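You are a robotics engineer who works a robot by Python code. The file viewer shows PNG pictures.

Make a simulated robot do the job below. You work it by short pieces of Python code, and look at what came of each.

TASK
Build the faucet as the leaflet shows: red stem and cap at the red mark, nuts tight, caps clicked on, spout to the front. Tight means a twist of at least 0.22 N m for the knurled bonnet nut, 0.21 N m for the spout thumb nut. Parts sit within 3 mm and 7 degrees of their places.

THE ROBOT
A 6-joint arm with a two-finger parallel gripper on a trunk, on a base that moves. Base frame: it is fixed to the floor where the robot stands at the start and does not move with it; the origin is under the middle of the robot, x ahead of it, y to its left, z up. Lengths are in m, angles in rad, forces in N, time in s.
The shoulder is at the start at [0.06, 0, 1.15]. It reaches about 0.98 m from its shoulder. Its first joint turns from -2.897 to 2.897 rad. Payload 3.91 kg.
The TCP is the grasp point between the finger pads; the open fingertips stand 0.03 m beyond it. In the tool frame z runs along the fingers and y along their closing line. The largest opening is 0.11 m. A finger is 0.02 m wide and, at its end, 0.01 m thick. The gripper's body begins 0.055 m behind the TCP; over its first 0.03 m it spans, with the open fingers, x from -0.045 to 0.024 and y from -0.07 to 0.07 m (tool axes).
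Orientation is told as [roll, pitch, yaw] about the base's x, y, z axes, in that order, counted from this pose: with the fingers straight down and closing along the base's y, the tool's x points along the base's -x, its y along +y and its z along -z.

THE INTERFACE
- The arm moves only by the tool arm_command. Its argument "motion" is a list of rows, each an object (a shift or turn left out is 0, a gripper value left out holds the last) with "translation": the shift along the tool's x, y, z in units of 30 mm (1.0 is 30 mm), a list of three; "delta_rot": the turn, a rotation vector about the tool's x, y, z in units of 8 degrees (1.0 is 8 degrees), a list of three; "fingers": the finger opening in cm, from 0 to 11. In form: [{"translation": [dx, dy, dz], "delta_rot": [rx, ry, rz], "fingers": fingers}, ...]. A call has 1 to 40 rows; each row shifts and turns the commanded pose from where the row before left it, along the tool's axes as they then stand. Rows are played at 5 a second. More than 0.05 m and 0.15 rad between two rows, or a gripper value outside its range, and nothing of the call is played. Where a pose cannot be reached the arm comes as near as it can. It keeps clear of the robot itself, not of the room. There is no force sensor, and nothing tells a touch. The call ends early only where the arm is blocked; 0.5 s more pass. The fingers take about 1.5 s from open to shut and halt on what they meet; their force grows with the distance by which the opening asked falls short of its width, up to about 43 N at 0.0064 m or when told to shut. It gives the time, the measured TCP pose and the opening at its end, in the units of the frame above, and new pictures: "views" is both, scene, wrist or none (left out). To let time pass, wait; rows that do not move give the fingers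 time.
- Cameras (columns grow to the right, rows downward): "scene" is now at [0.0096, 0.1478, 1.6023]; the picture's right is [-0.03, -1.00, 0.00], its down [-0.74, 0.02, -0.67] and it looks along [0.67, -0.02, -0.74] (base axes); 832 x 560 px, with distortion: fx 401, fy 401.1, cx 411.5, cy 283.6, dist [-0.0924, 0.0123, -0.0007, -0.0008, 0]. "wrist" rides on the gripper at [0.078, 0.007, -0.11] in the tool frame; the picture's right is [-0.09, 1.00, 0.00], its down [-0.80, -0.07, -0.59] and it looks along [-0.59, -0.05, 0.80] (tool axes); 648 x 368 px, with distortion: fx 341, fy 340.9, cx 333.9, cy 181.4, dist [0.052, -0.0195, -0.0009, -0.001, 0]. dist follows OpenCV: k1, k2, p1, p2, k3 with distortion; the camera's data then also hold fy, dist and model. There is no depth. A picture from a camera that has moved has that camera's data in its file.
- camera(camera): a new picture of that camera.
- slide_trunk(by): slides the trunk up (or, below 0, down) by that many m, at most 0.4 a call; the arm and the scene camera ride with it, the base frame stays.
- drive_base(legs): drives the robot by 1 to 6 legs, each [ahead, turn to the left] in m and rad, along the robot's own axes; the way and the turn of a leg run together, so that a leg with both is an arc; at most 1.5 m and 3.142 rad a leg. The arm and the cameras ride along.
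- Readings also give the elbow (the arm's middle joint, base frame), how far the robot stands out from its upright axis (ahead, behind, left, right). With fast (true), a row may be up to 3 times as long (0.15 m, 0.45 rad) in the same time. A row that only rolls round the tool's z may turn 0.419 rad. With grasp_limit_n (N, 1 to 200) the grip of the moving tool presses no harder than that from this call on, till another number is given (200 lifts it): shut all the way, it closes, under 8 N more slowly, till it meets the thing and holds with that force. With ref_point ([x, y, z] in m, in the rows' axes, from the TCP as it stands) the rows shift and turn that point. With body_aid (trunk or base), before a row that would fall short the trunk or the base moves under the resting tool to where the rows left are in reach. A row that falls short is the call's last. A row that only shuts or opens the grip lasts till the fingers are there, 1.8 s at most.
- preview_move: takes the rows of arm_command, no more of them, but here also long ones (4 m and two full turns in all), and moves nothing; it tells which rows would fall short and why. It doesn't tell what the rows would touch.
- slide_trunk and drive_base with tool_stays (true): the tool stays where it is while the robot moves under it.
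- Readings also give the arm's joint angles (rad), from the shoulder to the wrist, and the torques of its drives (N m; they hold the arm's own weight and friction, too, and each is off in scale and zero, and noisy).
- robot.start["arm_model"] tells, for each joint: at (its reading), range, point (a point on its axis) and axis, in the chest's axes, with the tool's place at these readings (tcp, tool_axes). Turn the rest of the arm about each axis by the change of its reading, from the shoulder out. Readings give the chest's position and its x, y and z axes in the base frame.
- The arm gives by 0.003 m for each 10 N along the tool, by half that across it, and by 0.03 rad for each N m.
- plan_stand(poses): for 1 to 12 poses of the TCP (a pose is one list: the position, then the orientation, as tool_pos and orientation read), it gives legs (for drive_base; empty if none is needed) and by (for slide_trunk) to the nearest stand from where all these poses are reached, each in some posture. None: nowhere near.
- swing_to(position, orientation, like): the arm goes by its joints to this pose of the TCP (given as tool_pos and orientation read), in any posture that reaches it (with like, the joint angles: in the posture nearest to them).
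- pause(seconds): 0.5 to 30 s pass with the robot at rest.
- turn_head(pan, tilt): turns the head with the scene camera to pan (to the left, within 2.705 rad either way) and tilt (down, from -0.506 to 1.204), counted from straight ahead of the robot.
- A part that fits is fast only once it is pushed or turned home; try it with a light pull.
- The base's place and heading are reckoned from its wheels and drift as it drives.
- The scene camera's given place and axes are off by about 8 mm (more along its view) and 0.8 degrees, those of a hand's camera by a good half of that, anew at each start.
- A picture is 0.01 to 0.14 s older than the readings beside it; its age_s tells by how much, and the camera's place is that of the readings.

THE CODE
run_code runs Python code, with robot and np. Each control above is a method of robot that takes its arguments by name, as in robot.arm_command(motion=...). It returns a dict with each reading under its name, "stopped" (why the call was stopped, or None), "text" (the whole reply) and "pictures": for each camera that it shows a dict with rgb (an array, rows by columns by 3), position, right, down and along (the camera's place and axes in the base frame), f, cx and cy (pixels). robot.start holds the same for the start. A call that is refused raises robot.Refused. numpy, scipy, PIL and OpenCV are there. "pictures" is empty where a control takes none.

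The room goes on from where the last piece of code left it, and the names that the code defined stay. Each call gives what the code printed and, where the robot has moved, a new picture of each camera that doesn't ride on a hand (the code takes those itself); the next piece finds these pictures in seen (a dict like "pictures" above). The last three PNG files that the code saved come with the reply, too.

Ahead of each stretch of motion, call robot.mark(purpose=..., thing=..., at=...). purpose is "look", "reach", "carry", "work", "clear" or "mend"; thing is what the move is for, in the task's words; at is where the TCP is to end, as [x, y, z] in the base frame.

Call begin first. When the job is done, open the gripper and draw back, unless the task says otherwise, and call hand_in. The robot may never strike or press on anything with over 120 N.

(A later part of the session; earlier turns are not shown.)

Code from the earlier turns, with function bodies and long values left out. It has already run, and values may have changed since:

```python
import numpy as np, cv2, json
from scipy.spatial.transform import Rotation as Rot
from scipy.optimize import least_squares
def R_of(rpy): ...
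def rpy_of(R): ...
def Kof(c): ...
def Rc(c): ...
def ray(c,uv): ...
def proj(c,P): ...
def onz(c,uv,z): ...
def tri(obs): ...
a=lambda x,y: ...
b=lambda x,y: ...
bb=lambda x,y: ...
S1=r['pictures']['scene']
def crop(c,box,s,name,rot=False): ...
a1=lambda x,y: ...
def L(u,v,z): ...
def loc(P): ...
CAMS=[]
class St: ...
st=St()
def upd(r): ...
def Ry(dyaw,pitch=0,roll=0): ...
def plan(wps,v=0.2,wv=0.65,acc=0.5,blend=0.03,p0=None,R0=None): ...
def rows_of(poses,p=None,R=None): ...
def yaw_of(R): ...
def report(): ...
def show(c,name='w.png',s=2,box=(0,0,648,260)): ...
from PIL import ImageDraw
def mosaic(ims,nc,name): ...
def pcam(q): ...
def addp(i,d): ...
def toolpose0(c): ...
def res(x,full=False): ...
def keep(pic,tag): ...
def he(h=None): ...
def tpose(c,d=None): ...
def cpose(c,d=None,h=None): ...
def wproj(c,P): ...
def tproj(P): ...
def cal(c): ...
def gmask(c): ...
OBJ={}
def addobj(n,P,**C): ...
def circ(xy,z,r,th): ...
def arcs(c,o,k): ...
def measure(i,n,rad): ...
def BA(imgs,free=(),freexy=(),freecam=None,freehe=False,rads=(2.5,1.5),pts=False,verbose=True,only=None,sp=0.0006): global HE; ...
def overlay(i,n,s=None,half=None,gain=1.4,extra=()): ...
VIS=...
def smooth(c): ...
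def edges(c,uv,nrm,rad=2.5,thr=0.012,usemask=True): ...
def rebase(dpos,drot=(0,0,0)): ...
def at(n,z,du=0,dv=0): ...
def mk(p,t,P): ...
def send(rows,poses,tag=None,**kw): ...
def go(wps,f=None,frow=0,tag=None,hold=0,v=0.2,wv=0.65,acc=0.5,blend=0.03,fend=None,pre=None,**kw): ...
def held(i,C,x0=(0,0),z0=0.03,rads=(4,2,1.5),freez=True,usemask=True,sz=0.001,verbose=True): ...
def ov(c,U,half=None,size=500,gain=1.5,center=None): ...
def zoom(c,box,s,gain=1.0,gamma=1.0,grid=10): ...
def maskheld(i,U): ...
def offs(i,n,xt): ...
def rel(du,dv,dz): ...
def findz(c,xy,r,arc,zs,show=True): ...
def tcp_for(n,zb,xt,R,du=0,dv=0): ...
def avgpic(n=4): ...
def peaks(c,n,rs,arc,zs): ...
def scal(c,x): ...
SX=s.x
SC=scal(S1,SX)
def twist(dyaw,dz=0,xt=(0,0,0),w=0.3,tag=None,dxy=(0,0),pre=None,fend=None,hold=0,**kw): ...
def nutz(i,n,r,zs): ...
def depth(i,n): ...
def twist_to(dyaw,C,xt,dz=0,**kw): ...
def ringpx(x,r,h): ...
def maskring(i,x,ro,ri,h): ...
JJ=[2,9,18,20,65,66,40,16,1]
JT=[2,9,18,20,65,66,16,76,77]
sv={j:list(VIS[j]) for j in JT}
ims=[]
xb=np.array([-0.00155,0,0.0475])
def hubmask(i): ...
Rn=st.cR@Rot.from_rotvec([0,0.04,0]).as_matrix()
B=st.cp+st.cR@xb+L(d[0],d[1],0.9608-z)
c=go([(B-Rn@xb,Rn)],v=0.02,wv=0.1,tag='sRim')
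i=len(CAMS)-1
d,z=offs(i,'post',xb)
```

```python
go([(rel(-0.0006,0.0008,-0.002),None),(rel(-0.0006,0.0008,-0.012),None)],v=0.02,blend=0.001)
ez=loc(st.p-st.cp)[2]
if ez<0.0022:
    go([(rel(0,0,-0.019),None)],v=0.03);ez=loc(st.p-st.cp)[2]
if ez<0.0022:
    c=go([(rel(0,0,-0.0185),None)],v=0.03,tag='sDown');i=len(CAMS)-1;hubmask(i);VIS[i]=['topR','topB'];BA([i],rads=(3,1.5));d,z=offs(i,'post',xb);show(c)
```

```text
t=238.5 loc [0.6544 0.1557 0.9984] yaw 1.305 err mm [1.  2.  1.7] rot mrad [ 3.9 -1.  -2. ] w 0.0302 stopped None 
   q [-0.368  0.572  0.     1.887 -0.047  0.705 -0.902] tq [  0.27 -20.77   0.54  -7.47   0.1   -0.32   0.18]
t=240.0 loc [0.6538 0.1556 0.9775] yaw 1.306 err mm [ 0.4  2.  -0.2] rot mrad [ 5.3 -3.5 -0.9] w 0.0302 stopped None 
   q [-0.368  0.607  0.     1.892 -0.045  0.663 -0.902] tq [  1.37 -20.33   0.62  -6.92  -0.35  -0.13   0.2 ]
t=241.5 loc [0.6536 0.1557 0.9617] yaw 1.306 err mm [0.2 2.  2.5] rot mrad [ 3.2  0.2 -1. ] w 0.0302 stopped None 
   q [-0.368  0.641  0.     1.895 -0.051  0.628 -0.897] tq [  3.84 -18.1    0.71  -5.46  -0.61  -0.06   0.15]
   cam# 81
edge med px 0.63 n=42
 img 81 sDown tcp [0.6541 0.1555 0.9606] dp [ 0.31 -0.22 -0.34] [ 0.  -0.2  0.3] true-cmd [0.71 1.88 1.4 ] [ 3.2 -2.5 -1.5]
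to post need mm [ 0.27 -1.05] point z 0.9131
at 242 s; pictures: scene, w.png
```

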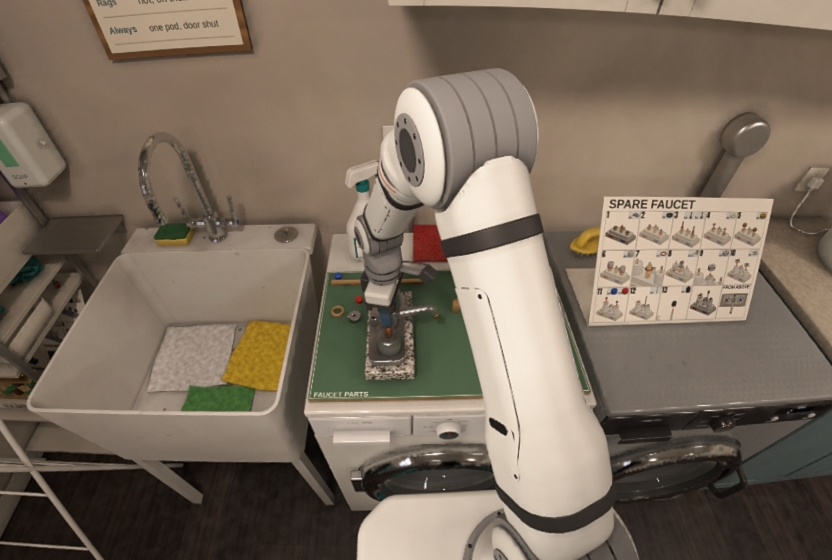

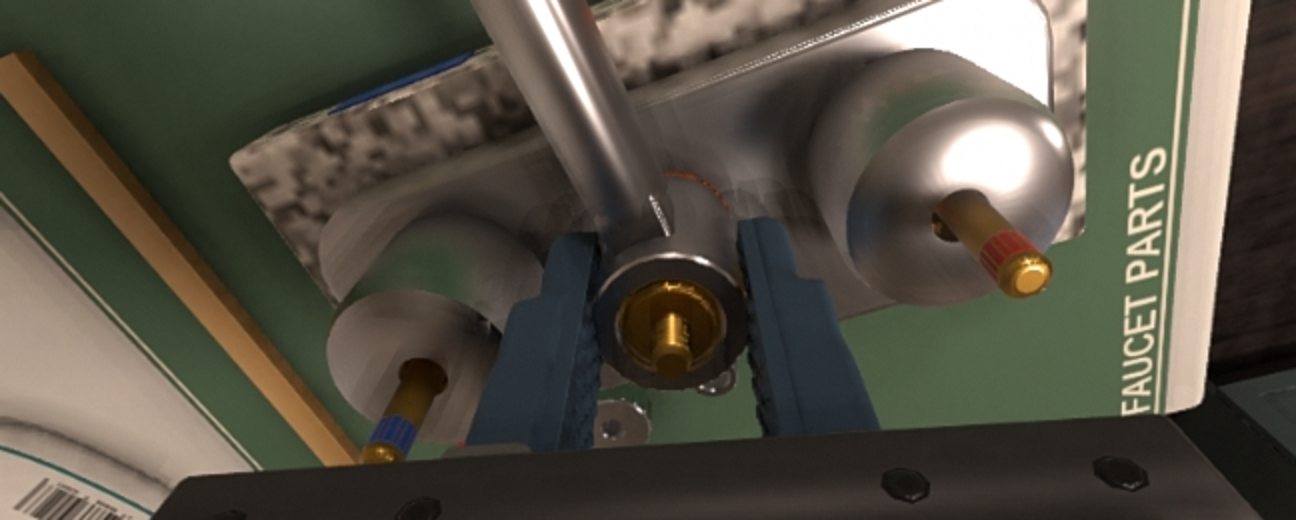

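```python
P,e=tri([(cal(CAMS[j]),b(*uv)) for j,uv in[(20,(792,273)),(30,(468,131)),(32,(427,177)),(35,(487,12)),(36,(446,33))]]);print('slab corner',loc(P),e)
S=robot.camera(camera='scene')['pictures']['scene'];Sc=scal(S,SX)
box=(350,240,460,350);im=zoom(S,box,9,1.3,grid=0);d=ImageDraw.Draw(im)
p,R=tpose(CAMS[81])
for q,col in[((0.076,0.005,-0.112),'red'),((0.076,0.005,-0.102),'yellow'),((0.076,0.005,-0.092),'cyan'),((0.076,0.005,-0.082),'lime'),((0.076,0.025,-0.112),'red'),((0.076,0.025,-0.092),'cyan'),((0.024,0.07,-0.055),'magenta'),((-0.045,0.07,-0.055),'magenta'),((0.024,0.07,-0.085),'magenta'),((-0.045,0.07,-0.085),'magenta')]:
    u=proj(Sc,p+R@np.array(q))[0];X=(u[0]-box[0]+.5)*9;Y=(u[1]-box[1]+.5)*9;d.ellipse([X-4,Y-4,X+4,Y+4],fill=col)
im.save('a.png')
box=(490,120,630,260);im=zoom(S1,box,7,1.3,grid=0);d=ImageDraw.Draw(im)
p,R=tpose(CAMS[0])
for q,col in[((0.076,0.005,-0.112),'red'),((0.076,0.005,-0.102),'yellow'),((0.076,0.005,-0.092),'cyan'),((0.076,0.005,-0.082),'lime'),((0.024,0.07,-0.055),'magenta'),((0.024,-0.07,-0.055),'magenta'),((0.01,0.055,0.03),'white'),((0.01,-0.055,0.03),'white')]:
    u=proj(SC,p+R@np.array(q))[0];X=(u[0]-box[0]+.5)*7;Y=(u[1]-box[1]+.5)*7;d.ellipse([X-4,Y-4,X+4,Y+4],fill=col)
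im.save('b.png')
```

```text
slab corner [0.7637 0.2019 0.8871] [array([-1.6, -0.6]), array([-0.5, -0.4]), array([-0.5,  0.2]), array([-1.1,  0.3]), array([-0.3,  0.8])]
at 242 s; pictures: a.png, b.png
```

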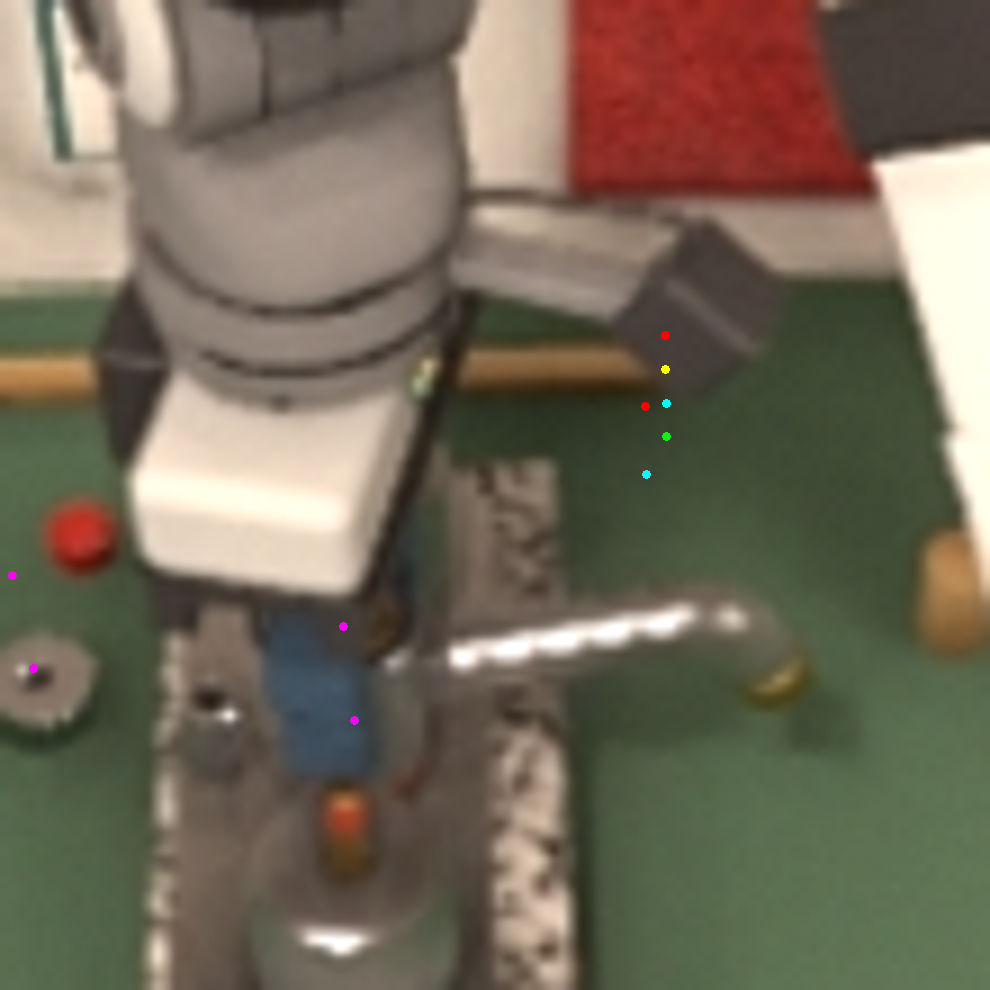

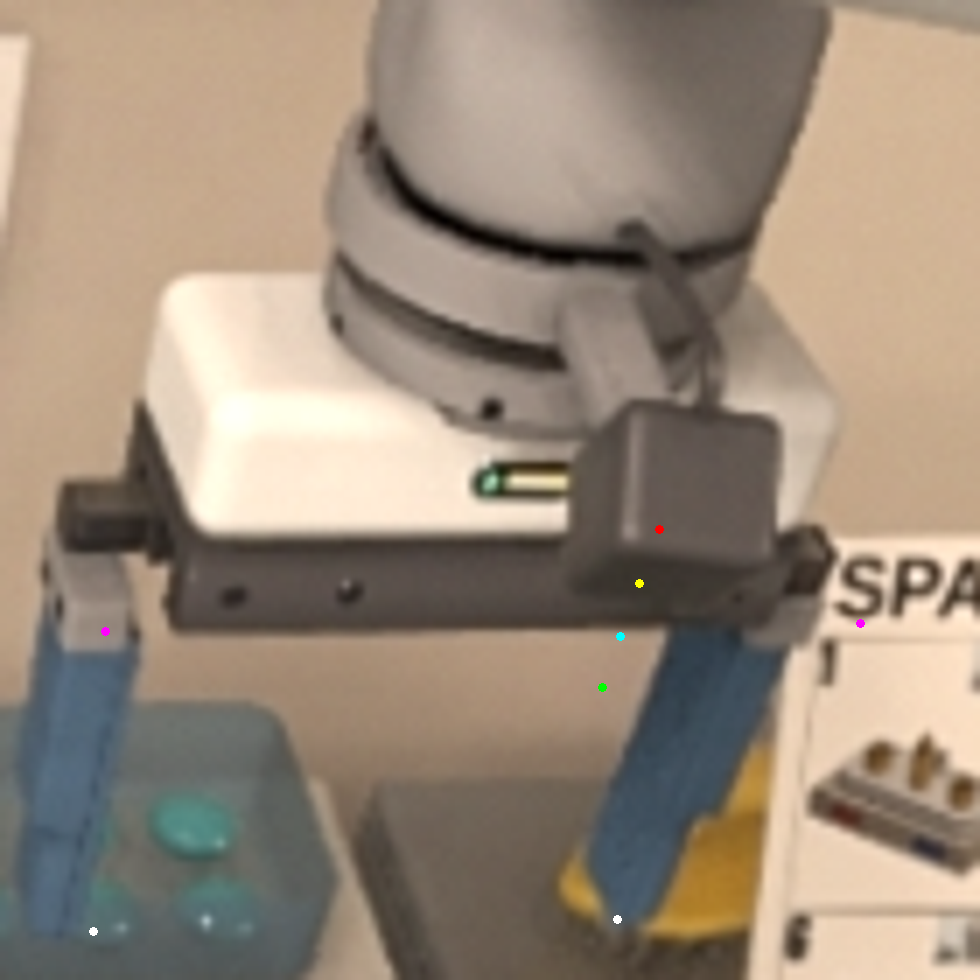

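```python
mk('clear','spout',rel(0,0,0.06))
c=go([(rel(0,0.0006,0.008),None)],pre=3.8,v=0.05,tag='relS');i=len(CAMS)-1;hubmask(i);VIS[i]=['topR','topB'];BA([i],rads=(3,1.5))
show(c,'w1.png')
mk('reach','spout thumb nut',at('thumb',0.894))
c=go([(rel(0,0,0.052),None),(at('thumb',1.01,-0.003,-0.005),Ry(2.0)),(at('thumb',0.975,-0.0008),None),(at('thumb',0.8945,-0.0008),None)],tag='atT',blend=0.02,v=0.13,acc=0.8)
i=len(CAMS)-1;VIS[i]=['thumb','ring','redcap'];BA([i],rads=(4,1.5));d,z=offs(i,'thumb',[0,0,0.025])
show(c)
```

```text
t=243.0 loc [0.654  0.1544 0.966 ] yaw 1.306 err mm [ 0.6  0.1 -1.2] rot mrad [ 3.2  0.2 -1. ] w 0.0382 stopped None 
   q [-0.37   0.628  0.     1.897 -0.051  0.639 -0.895] tq [  0.5  -20.22   0.82  -6.95   0.16  -0.33   0.15]
   cam# 82
edge med px 0.48 n=59
 img 82 relS tcp [0.6541 0.1545 0.9665] dp [0.54 0.11 0.37] [-0.1 -0.1  0.1] true-cmd [ 0.7   0.21 -0.71] [ 3.3 -0.1 -1. ]
t=246.5 loc [0.7072 0.2387 0.8934] yaw 1.996 err mm [ 0.4  0.9 -1.1] rot mrad [-5.5 -2.5 -4. ] w 0.0382 stopped None 
   q [-0.461  0.894  0.     1.6   -0.007  0.646 -1.531] tq [ -0.01 -25.04   0.69  -6.92   0.16  -0.38   0.2 ]
   cam# 83
edge med px 0.36 n=113
 img 83 atT tcp [0.7083 0.2382 0.8933] dp [ 1.19 -0.24  0.06] [ 0.   0.1 -0.3] true-cmd [ 1.46  0.5  -1.22] [-4.3 -1.4 -4.3]
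to thumb need mm [-0.7  -0.39] point z 0.8683
at 247 s; pictures: scene, w1.png, w.png
```

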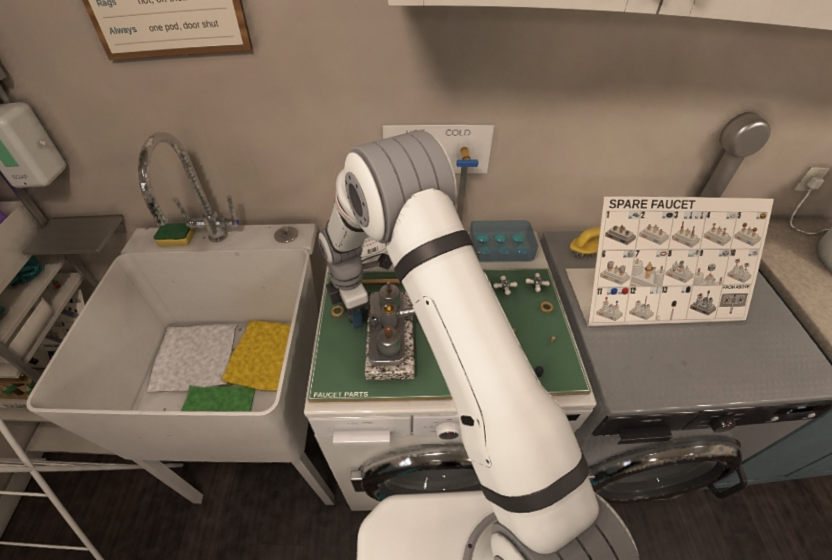

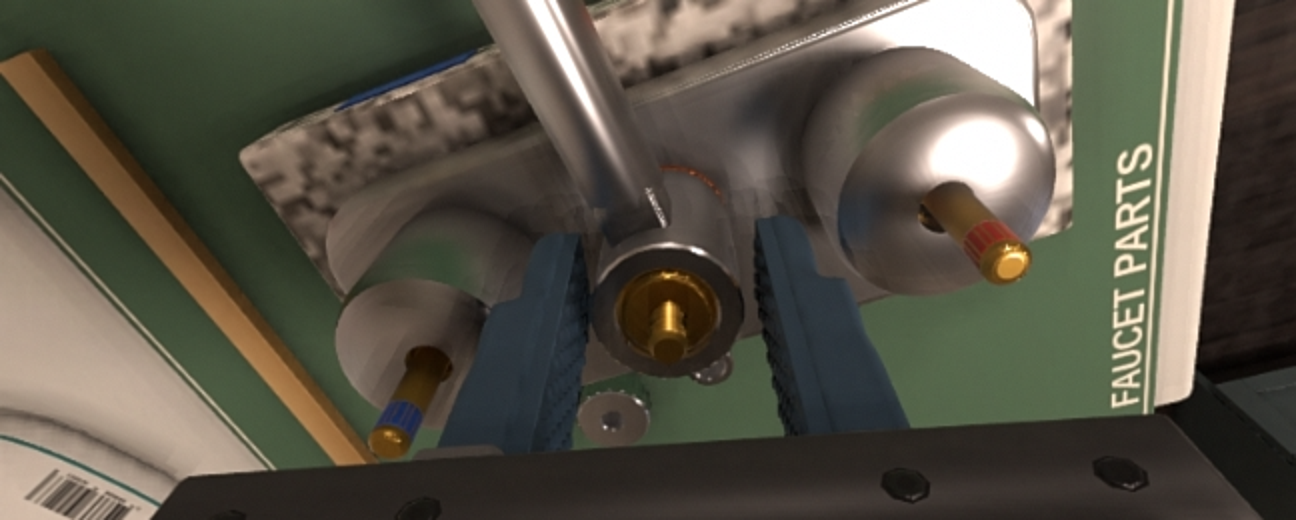

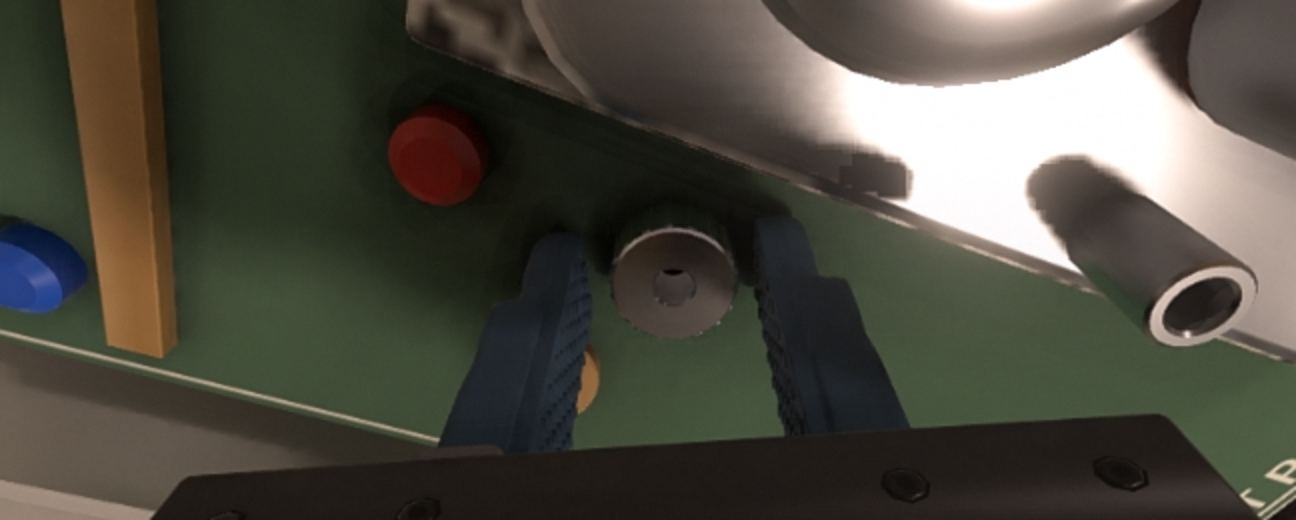

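```python
report()
mosaic([zoom(CAMS[9],(85,20,275,110),4,1.5),zoom(CAMS[66],(0,150,190,255),4,1.5),zoom(CAMS[18],(400,85,590,175),4,1.5),zoom(CAMS[2],(30,160,220,235),4,1.5),zoom(CAMS[20],(0,20,190,110),4,1.5),zoom(CAMS[16],(0,140,190,220),4,1.5)],2,'a.png')
```

```text
t=246.5 loc [0.7072 0.2387 0.8934] yaw 1.996 err mm [ 0.4  0.9 -1.1] rot mrad [-5.5 -2.5 -4. ] w 0.0382 stopped None 
   q [-0.461  0.894  0.     1.6   -0.007  0.646 -1.531] tq [ -0.01 -25.04   0.69  -6.92   0.16  -0.38   0.2 ]
at 247 s; pictures: a.png
```

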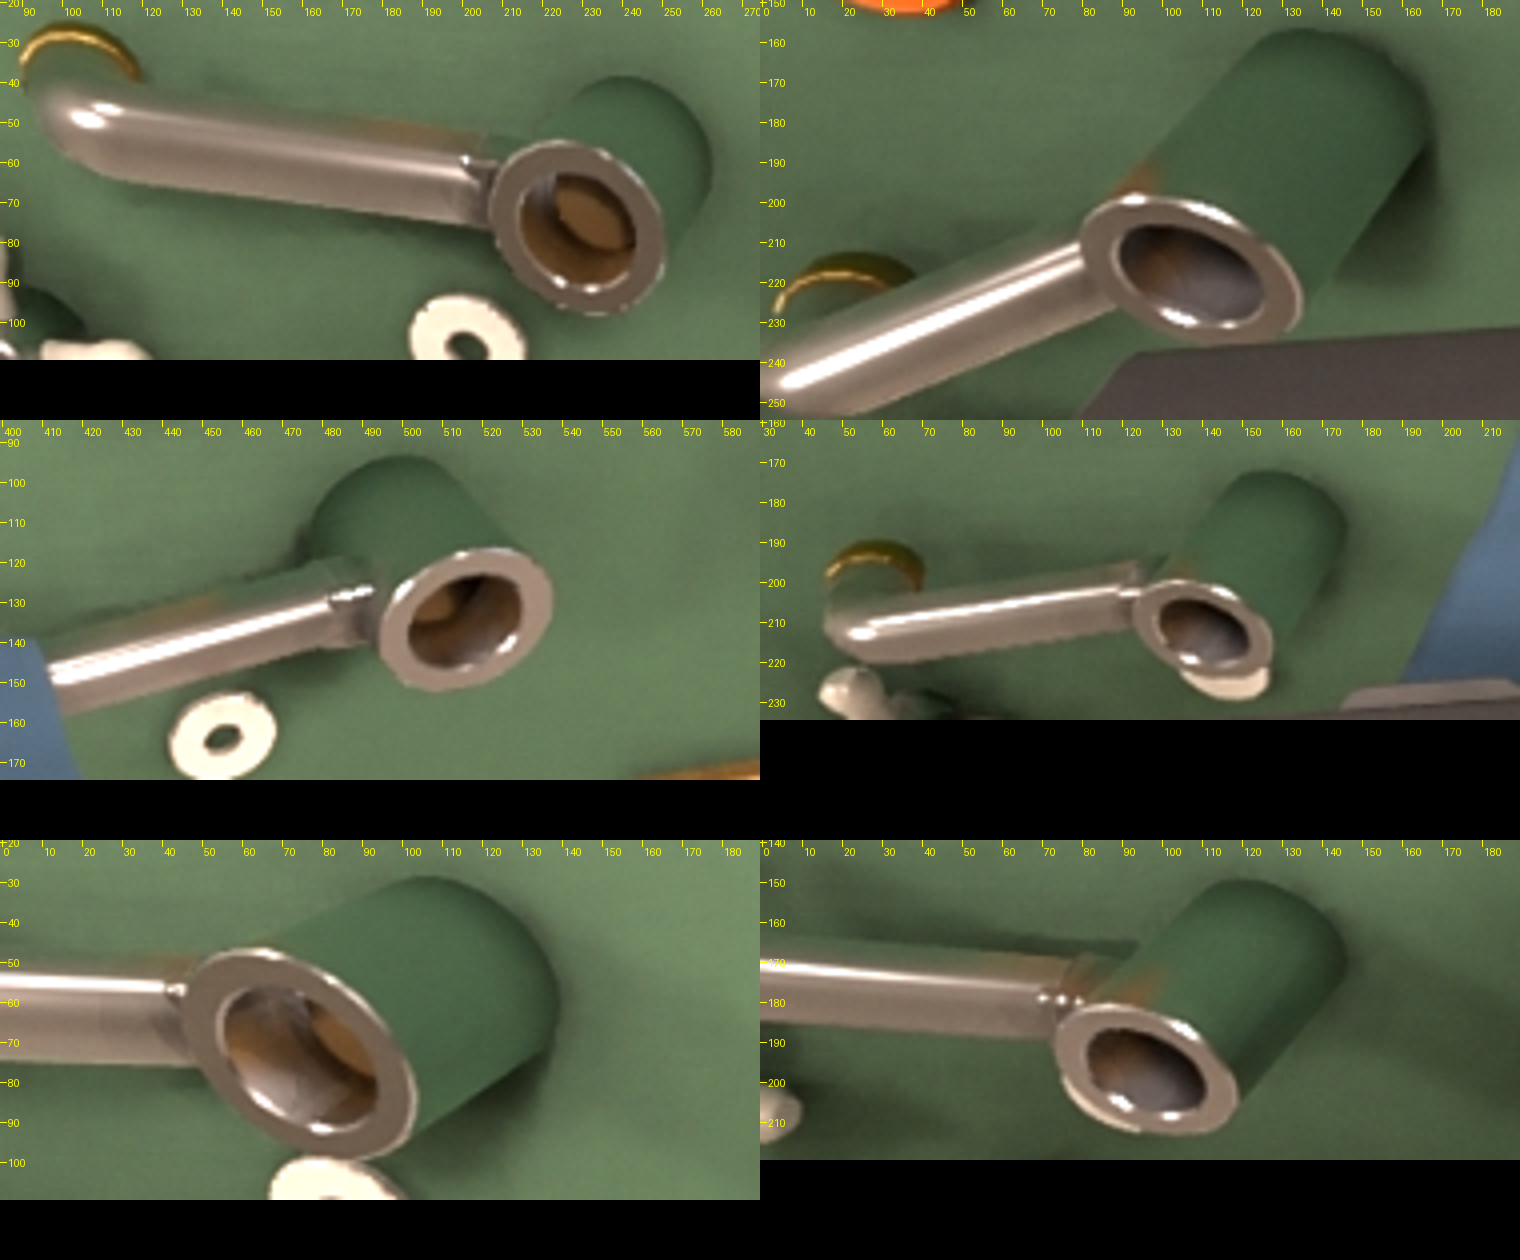

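```python
SIL={9:[(124.5,65.5),(202,76),(124.5,42),(199.5,52.3)],66:[(27,251.5),(87,227)],18:[(417,156.8),(479.5,141.5),(437,130.5),(477,121)],2:[(59.5,220.3),(119.5,211.8),(79.5,201.3),(119.5,196)],20:[(2,74.5),(44.5,76),(2,47.8),(39.5,48.5)],16:[(2,185),(69.5,189),(2,163.5),(69.5,167.8)],76:[b(519,0),b(608,0),b(597,150),b(662,150)]}
RAYS=[(cal(CAMS[j])['position'],ray(cal(CAMS[j]),uv)) for j in SIL for uv in SIL[j]]
H=at('spoutT',0)
def fr(x):
    hd,z0,sl,r=x;d=L(np.cos(hd),np.sin(hd),sl);d/=np.linalg.norm(d);A=H+[0,0,z0]
    return [abs((A-o)@np.cross(d,e))/np.linalg.norm(np.cross(d,e))-r for o,e in RAYS]
s=least_squares(fr,[np.radians(-93.5),0.894,0.2,0.0075],x_scale=[0.01,0.001,0.01,0.001],loss='soft_l1',f_scale=0.0003)
hd,z0,sl,r=s.x;print('heading',np.degrees(hd),'z0',z0,'slope',sl,'r',r,'res mm',np.round(np.array(s.fun)*1000,1))
for rr in(0.022,0.026,0.03,0.034): print(rr,'arm top above hub top, level hub (mm)',round((z0+(sl+0.035)*rr+r*np.hypot(1,sl)-0.9079)*1000,1))
# heading and hub height now, on the post
c82=cal(CAMS[82]);RAYS=[(c82['position'],ray(c82,b(*uv))) for uv in[(477,0),(582,0),(566,170),(650,150)]]
H=at('post',0);s2=least_squares(lambda x:fr([x[0],z0+0.051,sl+0.035,r]),[np.radians(-91)]);print('heading on post',np.degrees(s2.x),np.round(np.array(s2.fun)*1000,1))
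findz(CAMS[82],OBJ['post']['xy'],0.01593,1.2,np.arange(0.95,0.965,0.0001))
addobj('hubOn',at('post',0),o=(0.958,0.01593,'far'),i=(0.9588,0.01113,'far'))
mosaic([overlay(82,'hubOn',600,half=45),overlay(82,'post',600,half=45)],2,'a.png')
```

```text
heading -90.34818431876354 z0 0.8871993835819997 slope 0.12845326371439414 r 0.007988397033784499 res mm [ 0.4  0.8 -0.3  0.  -0.6 -0.  -0.5  0.8  1.6  0.4 -0.1 -0.1  0.  -0.2  0.4  0.5 -0.6 -0.1  0.7 -0.3 -0.6  0.9 -0.4  1.3 -0.5 -1. ]
0.022 arm top above hub top, level hub (mm) -9.1
0.026 arm top above hub top, level hub (mm) -8.4
0.03 arm top above hub top, level hub (mm) -7.7
0.034 arm top above hub top, level hub (mm) -7.1
heading on post [-86.8027] [-0.3  0.2  1.  -0.1]
[(0.9582, 0.078), (0.9516, 0.014), (0.9635, 0.008), (0.9604, 0.008), (0.9617, 0.003)]
at 247 s; pictures: a.png
```

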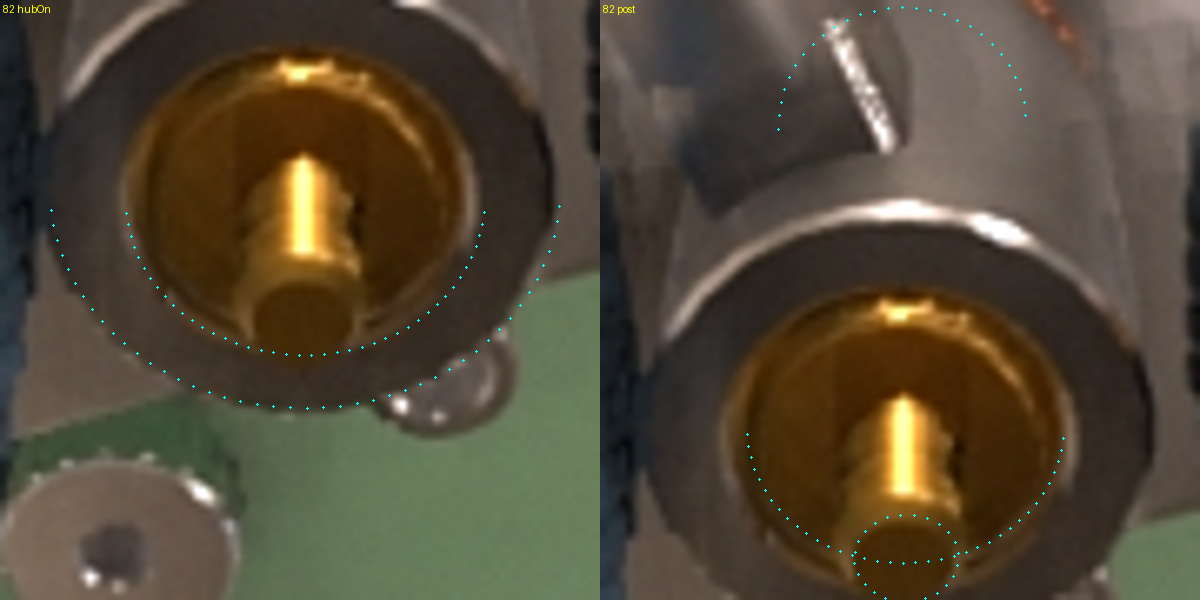

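```python
c=go([(rel(-0.0006,-0.0003,0.0035),None)],v=0.03,fend=0,grasp_limit_n=16,tag='gripT');i=len(CAMS)-1
VIS[i]=['guide','redcap','bluecap'];BA([i],rads=(3,1.5));zt=tpose(c)[0][2]
TH={'t':(0.0128,0.0139,'far'),'i':(0.0128,0.0046,'all')}
xt,U=held(i,TH,x0=(0,0),z0=zt-0.8613,freez=False)
a_=ov(c,U,45,700,1.6)
Rg=Ry(3.15)
mk('carry','thumb nut onto the spout post',tcp_for('post',0.968,xt,Rg))
c=go([(rel(0,0,0.11),None),(tcp_for('post',0.998,xt,Rg,0.012,0.02),Ry(3.0)),(tcp_for('post',0.992,xt,Rg,-0.001),Rg),(tcp_for('post',0.978,xt,Rg,-0.001),None)],tag='tOver',blend=0.015,v=0.13,acc=0.8)
i=len(CAMS)-1
x,U=held(i,TH,x0=xt[:2],z0=xt[2],freez=False)
show(c);mosaic([a_,ov(c,U,50,700,1.2,center=np.array([334,125]))],2,'a.png')
```

```text
t=249.4 loc [0.7071 0.2379 0.8979] yaw 1.997 err mm [ 0.9  0.4 -0.1] rot mrad [-0.8  1.8 -3. ] w 0.0271 stopped None 
   q [-0.457  0.887  0.     1.6    0.     0.654 -1.541] tq [  0.09 -22.71   0.74  -7.1    0.12  -0.41   0.23]
   cam# 84
edge med px 0.30 n=134
 img 84 gripT tcp [0.7083 0.2372 0.8977] dp [ 0.83 -0.32  0.32] [ 1.  -1.   1.1] true-cmd [ 2.1  -0.2  -0.27] [ 0.6  0.7 -2.2]
held (tool mm) [-1.37  0.28 36.43] n 94 res 0.37
t=253.4 loc [0.6555 0.1569 1.0135] yaw -3.140 err mm [ 0.7  2.3 -0.9] rot mrad [ 3.   2.  -6.8] w 0.0271 stopped None 
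   q [-0.356  0.541  0.     1.888  0.005  0.712 -2.793] tq [ -0.01 -19.58   0.96  -7.82   0.16  -0.38   0.21]
   cam# 85
held (tool mm) [-0.98 -0.03 36.43] n 96 res 0.5
at 253 s; pictures: scene, w.png, a.png
```

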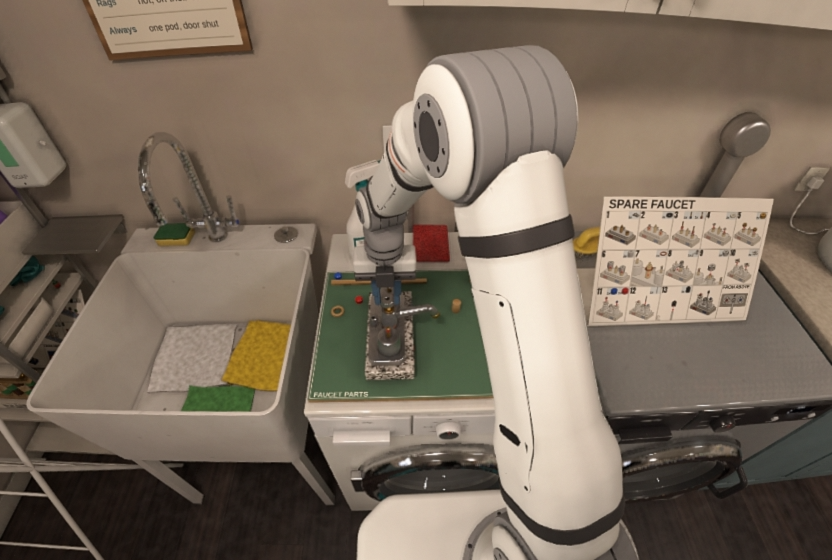

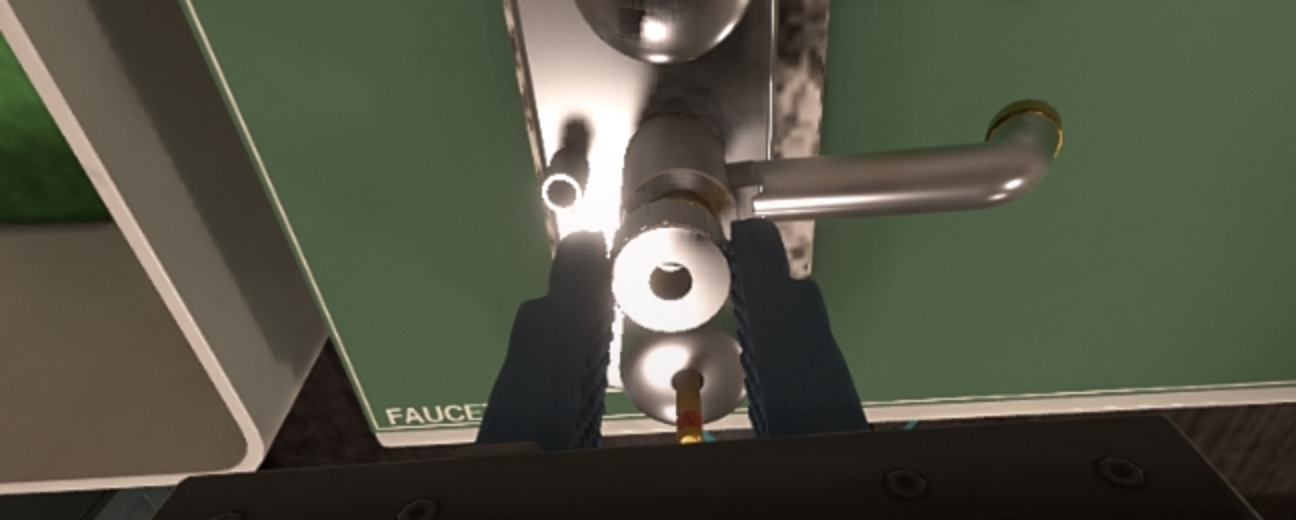

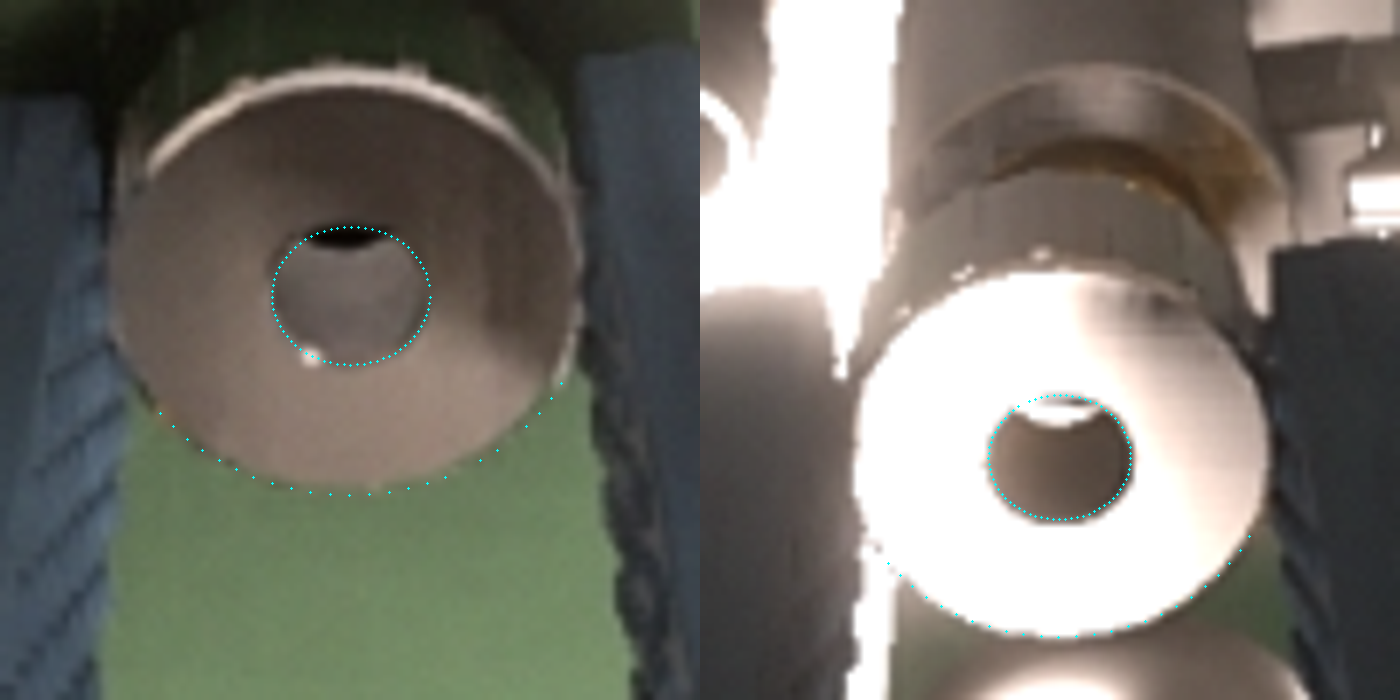

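```python
i=85;xt=np.array([-0.00095,0,0.0364])
maskheld(i,np.r_[U,[[310,105],[334,97],[360,105]]])
addobj('hubN',at('post',0),o=(0.9585,0.0157,'near'),i=(0.9585,0.0105,'near'))
VIS[i]=['hubN','guide','topR'];BA([i],rads=(3,1.5));d,z=offs(i,'post',xt)
mosaic([overlay(i,n,450) for n in VIS[i]],3,'a.png')
zoom(CAMS[85],(355,40,545,120),7,1.4).save('b.png')
```

```text
edge med px 0.36 n=85
 img 85 tOver tcp [0.6567 0.156  1.0125] dp [ 0.74  0.06 -0.5 ] [-0.  -0.2  0. ] true-cmd [ 1.88  1.42 -1.93] [ 3.1  2.2 -7.9]
to post need mm [-1.22 -1.83] point z 0.9761
at 253 s; pictures: a.png, b.png
```

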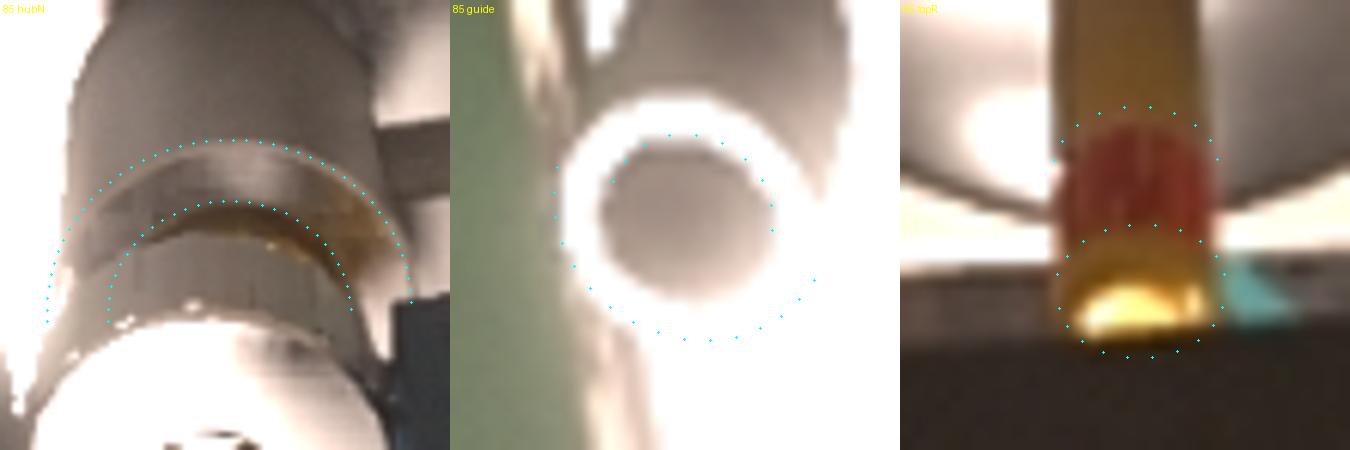

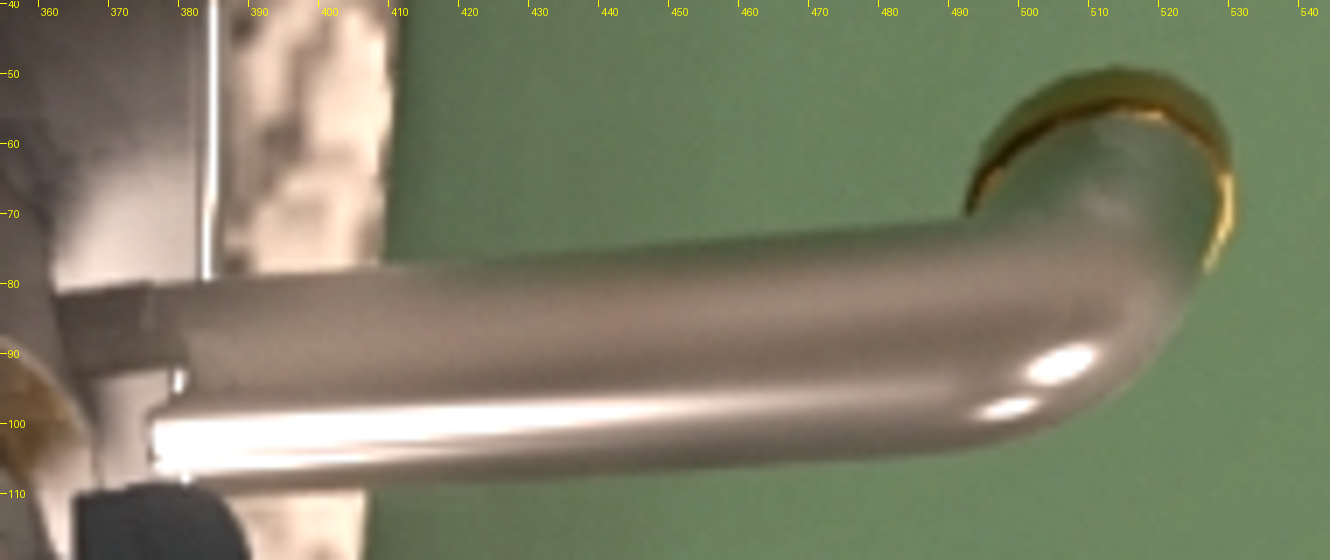

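```python
SIL2={82:[b(477,0),b(582,0),b(566,170)],85:[(385,79.3),(490,70.7),(385,109.6),(485,104.2)]}
def heading(S):
    global RAYS,H
    RAYS=[(cal(CAMS[j])['position'],ray(cal(CAMS[j]),uv)) for j in S for uv in S[j]];H=at('post',0)
    s=least_squares(lambda x:fr([x[0],x[1],x[2],0.008])+[(x[1]-0.938)/10,(x[2]-0.155)/300],[np.radians(-89),0.938,0.16],x_scale=[0.01,0.001,0.01])
    print('heading',np.degrees(s.x[0]),s.x[1:],np.round(np.array(s.fun)*1000,1))
heading(SIL2)
c=go([(rel(-0.0012,-0.0017,-0.0037),None)],v=0.02,tag='tTip')
i=len(CAMS)-1;maskheld(i,np.r_[U,[[310,105],[334,97],[360,105]]]);VIS[i]=['hubN','guide','topR'];BA([i],rads=(3,1.5));d,z=offs(i,'post',xt)
mosaic([overlay(i,n,450) for n in VIS[i]],3,'a.png');zoom(c,(284,70,384,180),7,1.0).save('b.png')
```

```text
heading -87.02207244980129 [0.9394 0.1589] [-0.3  0.2  0.8  0.3  0.2 -0.1  0.3  0.1  0. ]
t=254.3 loc [0.6548 0.1529 1.0083] yaw 3.141 err mm [ 1.2  0.  -2.4] rot mrad [ 3.   2.  -8.8] w 0.0271 stopped None 
   q [-0.353  0.546  0.     1.895  0.005  0.7   -2.796] tq [ -0.28 -20.32   0.85  -7.57   0.12  -0.41   0.23]
   cam# 86
edge med px 0.38 n=72
 img 86 tTip tcp [0.6555 0.1535 1.0078] dp [ 0.11  0.1  -0.04] [-0.1 -0.1 -0.1] true-cmd [ 1.92  0.63 -2.9 ] [ 3.3  2.5 -8.1]
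to post need mm [-0.05  0.66] point z 0.9714
at 254 s; pictures: scene, a.png, b.png
```

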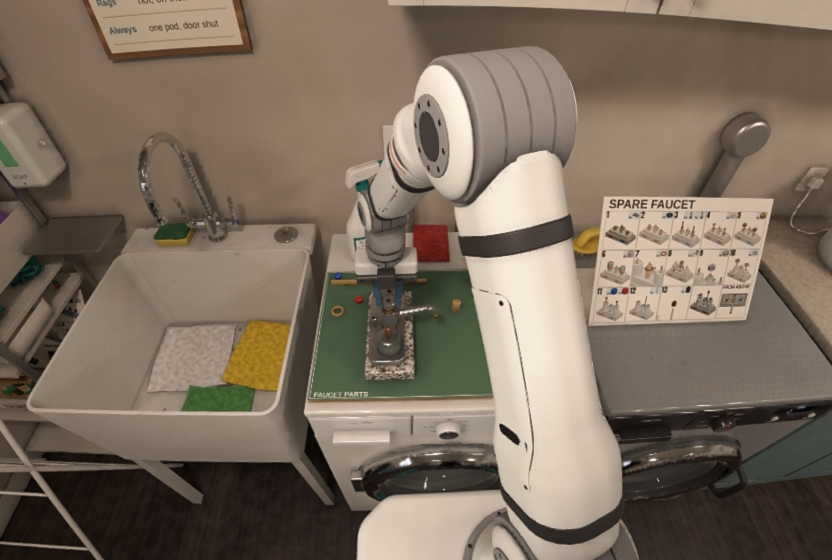

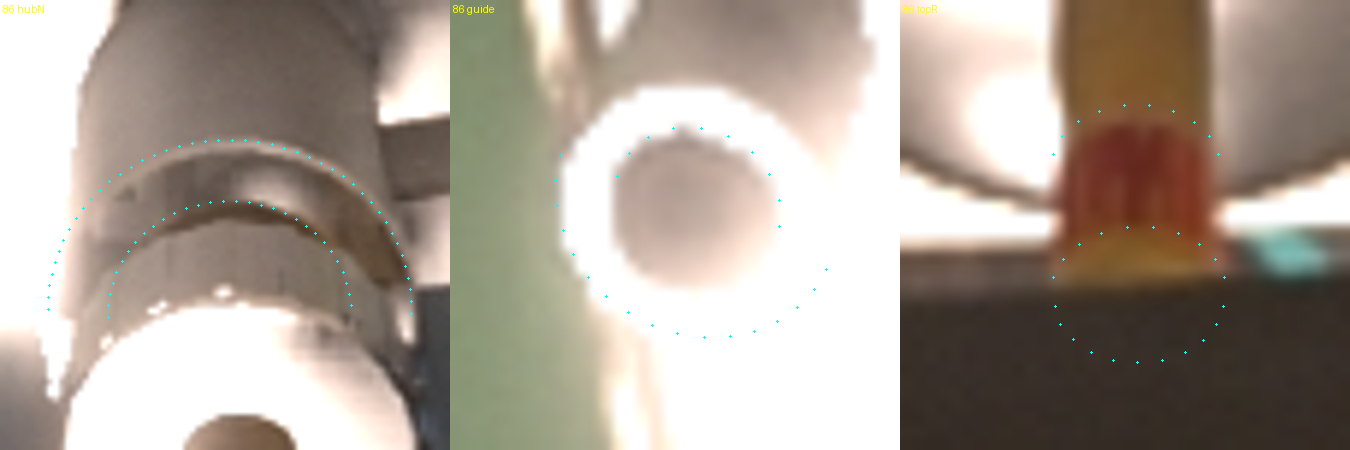

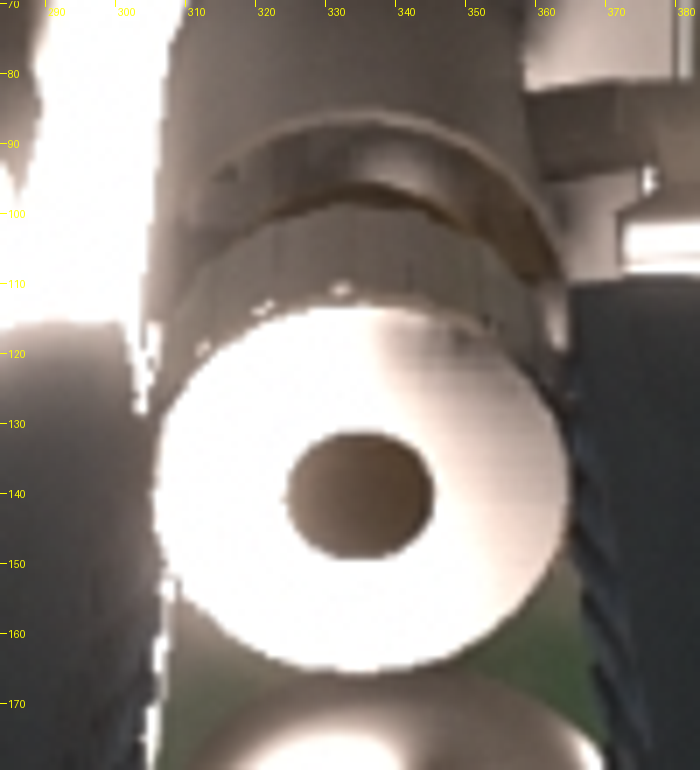

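```python
c=go([(rel(0,0.0005,-0.002),None),(rel(0,0.0005,-0.008),None)],v=0.015,blend=0.001,tag='tSet')
i=len(CAMS)-1;x,U=held(i,TH,x0=xt[:2],z0=xt[2],freez=False);maskheld(i,np.r_[U,[[310,105],[334,97],[360,105]]]);VIS[i]=['hubN','guide'];BA([i],rads=(3,1.5));d,z=offs(i,'post',xt)
mosaic([zoom(CAMS[j],(284,70,384,180),7,1.0) for j in(i-1,i)],2,'b.png')
```

```text
t=255.7 loc [0.6549 0.1539 1.001 ] yaw 3.141 err mm [ 1.4  0.5 -1.7] rot mrad [ 3.   4.  -8.8] w 0.0271 stopped None 
   q [-0.354  0.56   0.     1.897  0.007  0.686 -2.796] tq [  0.74 -19.01   0.51  -7.1    0.05  -0.63   0.17]
   cam# 87
held (tool mm) [-1.08 -0.02 36.4 ] n 97 res 0.44
edge med px 0.31 n=43
 img 87 tSet tcp [0.6556 0.154  1.0012] dp [0.38 0.01 0.  ] [ 0.1 -0.1 -0. ] true-cmd [ 2.04  0.66 -1.51] [ 3.8  4.  -8.5]
to post need mm [-0.12  0.11] point z 0.9648
at 256 s; pictures: scene, b.png
```

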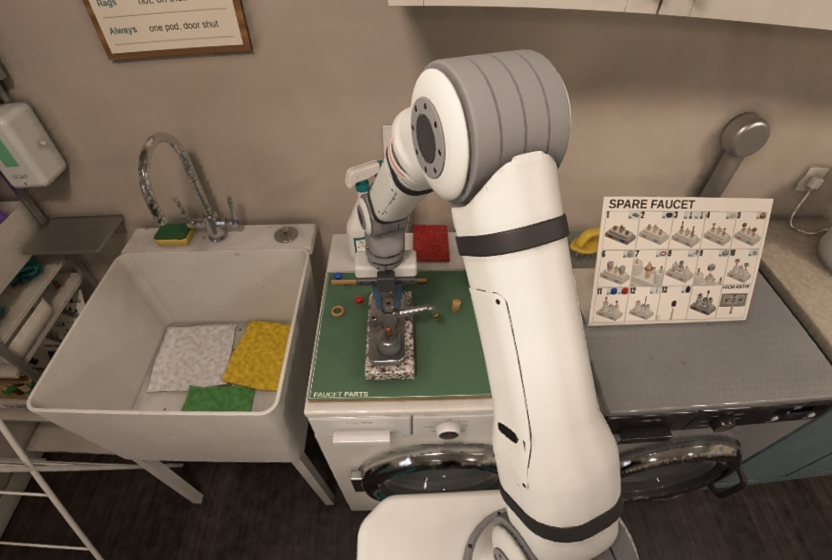

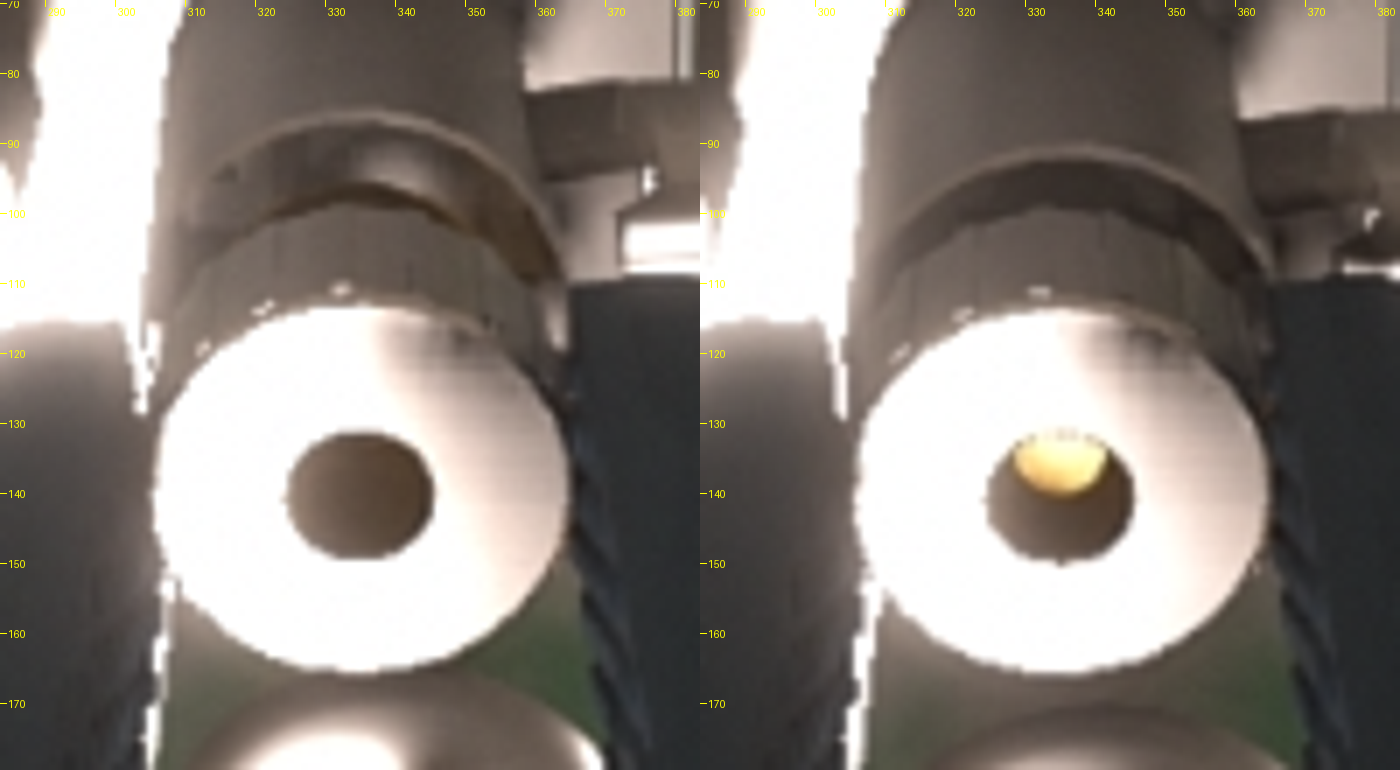

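```python
c=go([(rel(0,0,-0.0048),None)],v=0.015,tag='tSet2')
i=len(CAMS)-1;x,U=held(i,TH,x0=xt[:2],z0=xt[2],freez=False);maskheld(i,np.r_[U,[[310,105],[334,97],[360,105]]]);VIS[i]=['hubN','guide'];BA([i],rads=(3,1.5));d,z=offs(i,'post',xt)
mosaic([zoom(CAMS[j],(284,70,384,180),7,1.0) for j in(i-1,i)],2,'b.png')
```

```text
t=256.8 loc [0.6556 0.1547 0.9996] yaw 3.141 err mm [2.1 1.3 1.7] rot mrad [ 5.   2.  -8.8] w 0.0271 stopped None 
   q [-0.353  0.562  0.     1.899  0.007  0.681 -2.794] tq [  0.24 -15.24   0.8   -5.61   0.16  -0.55   0.15]
   cam# 88
held (tool mm) [-2.18 -0.12 36.4 ] n 97 res 0.54
edge med px 0.39 n=46
 img 88 tSet2 tcp [0.6559 0.154  1.0002] dp [ 0.57 -0.41 -0.3 ] [-0.1 -0.2 -0.1] true-cmd [2.29 0.66 2.25] [ 4.9  2.6 -9.6]
to post need mm [-0.42  0.07] point z 0.9638
at 257 s; pictures: scene, b.png
```

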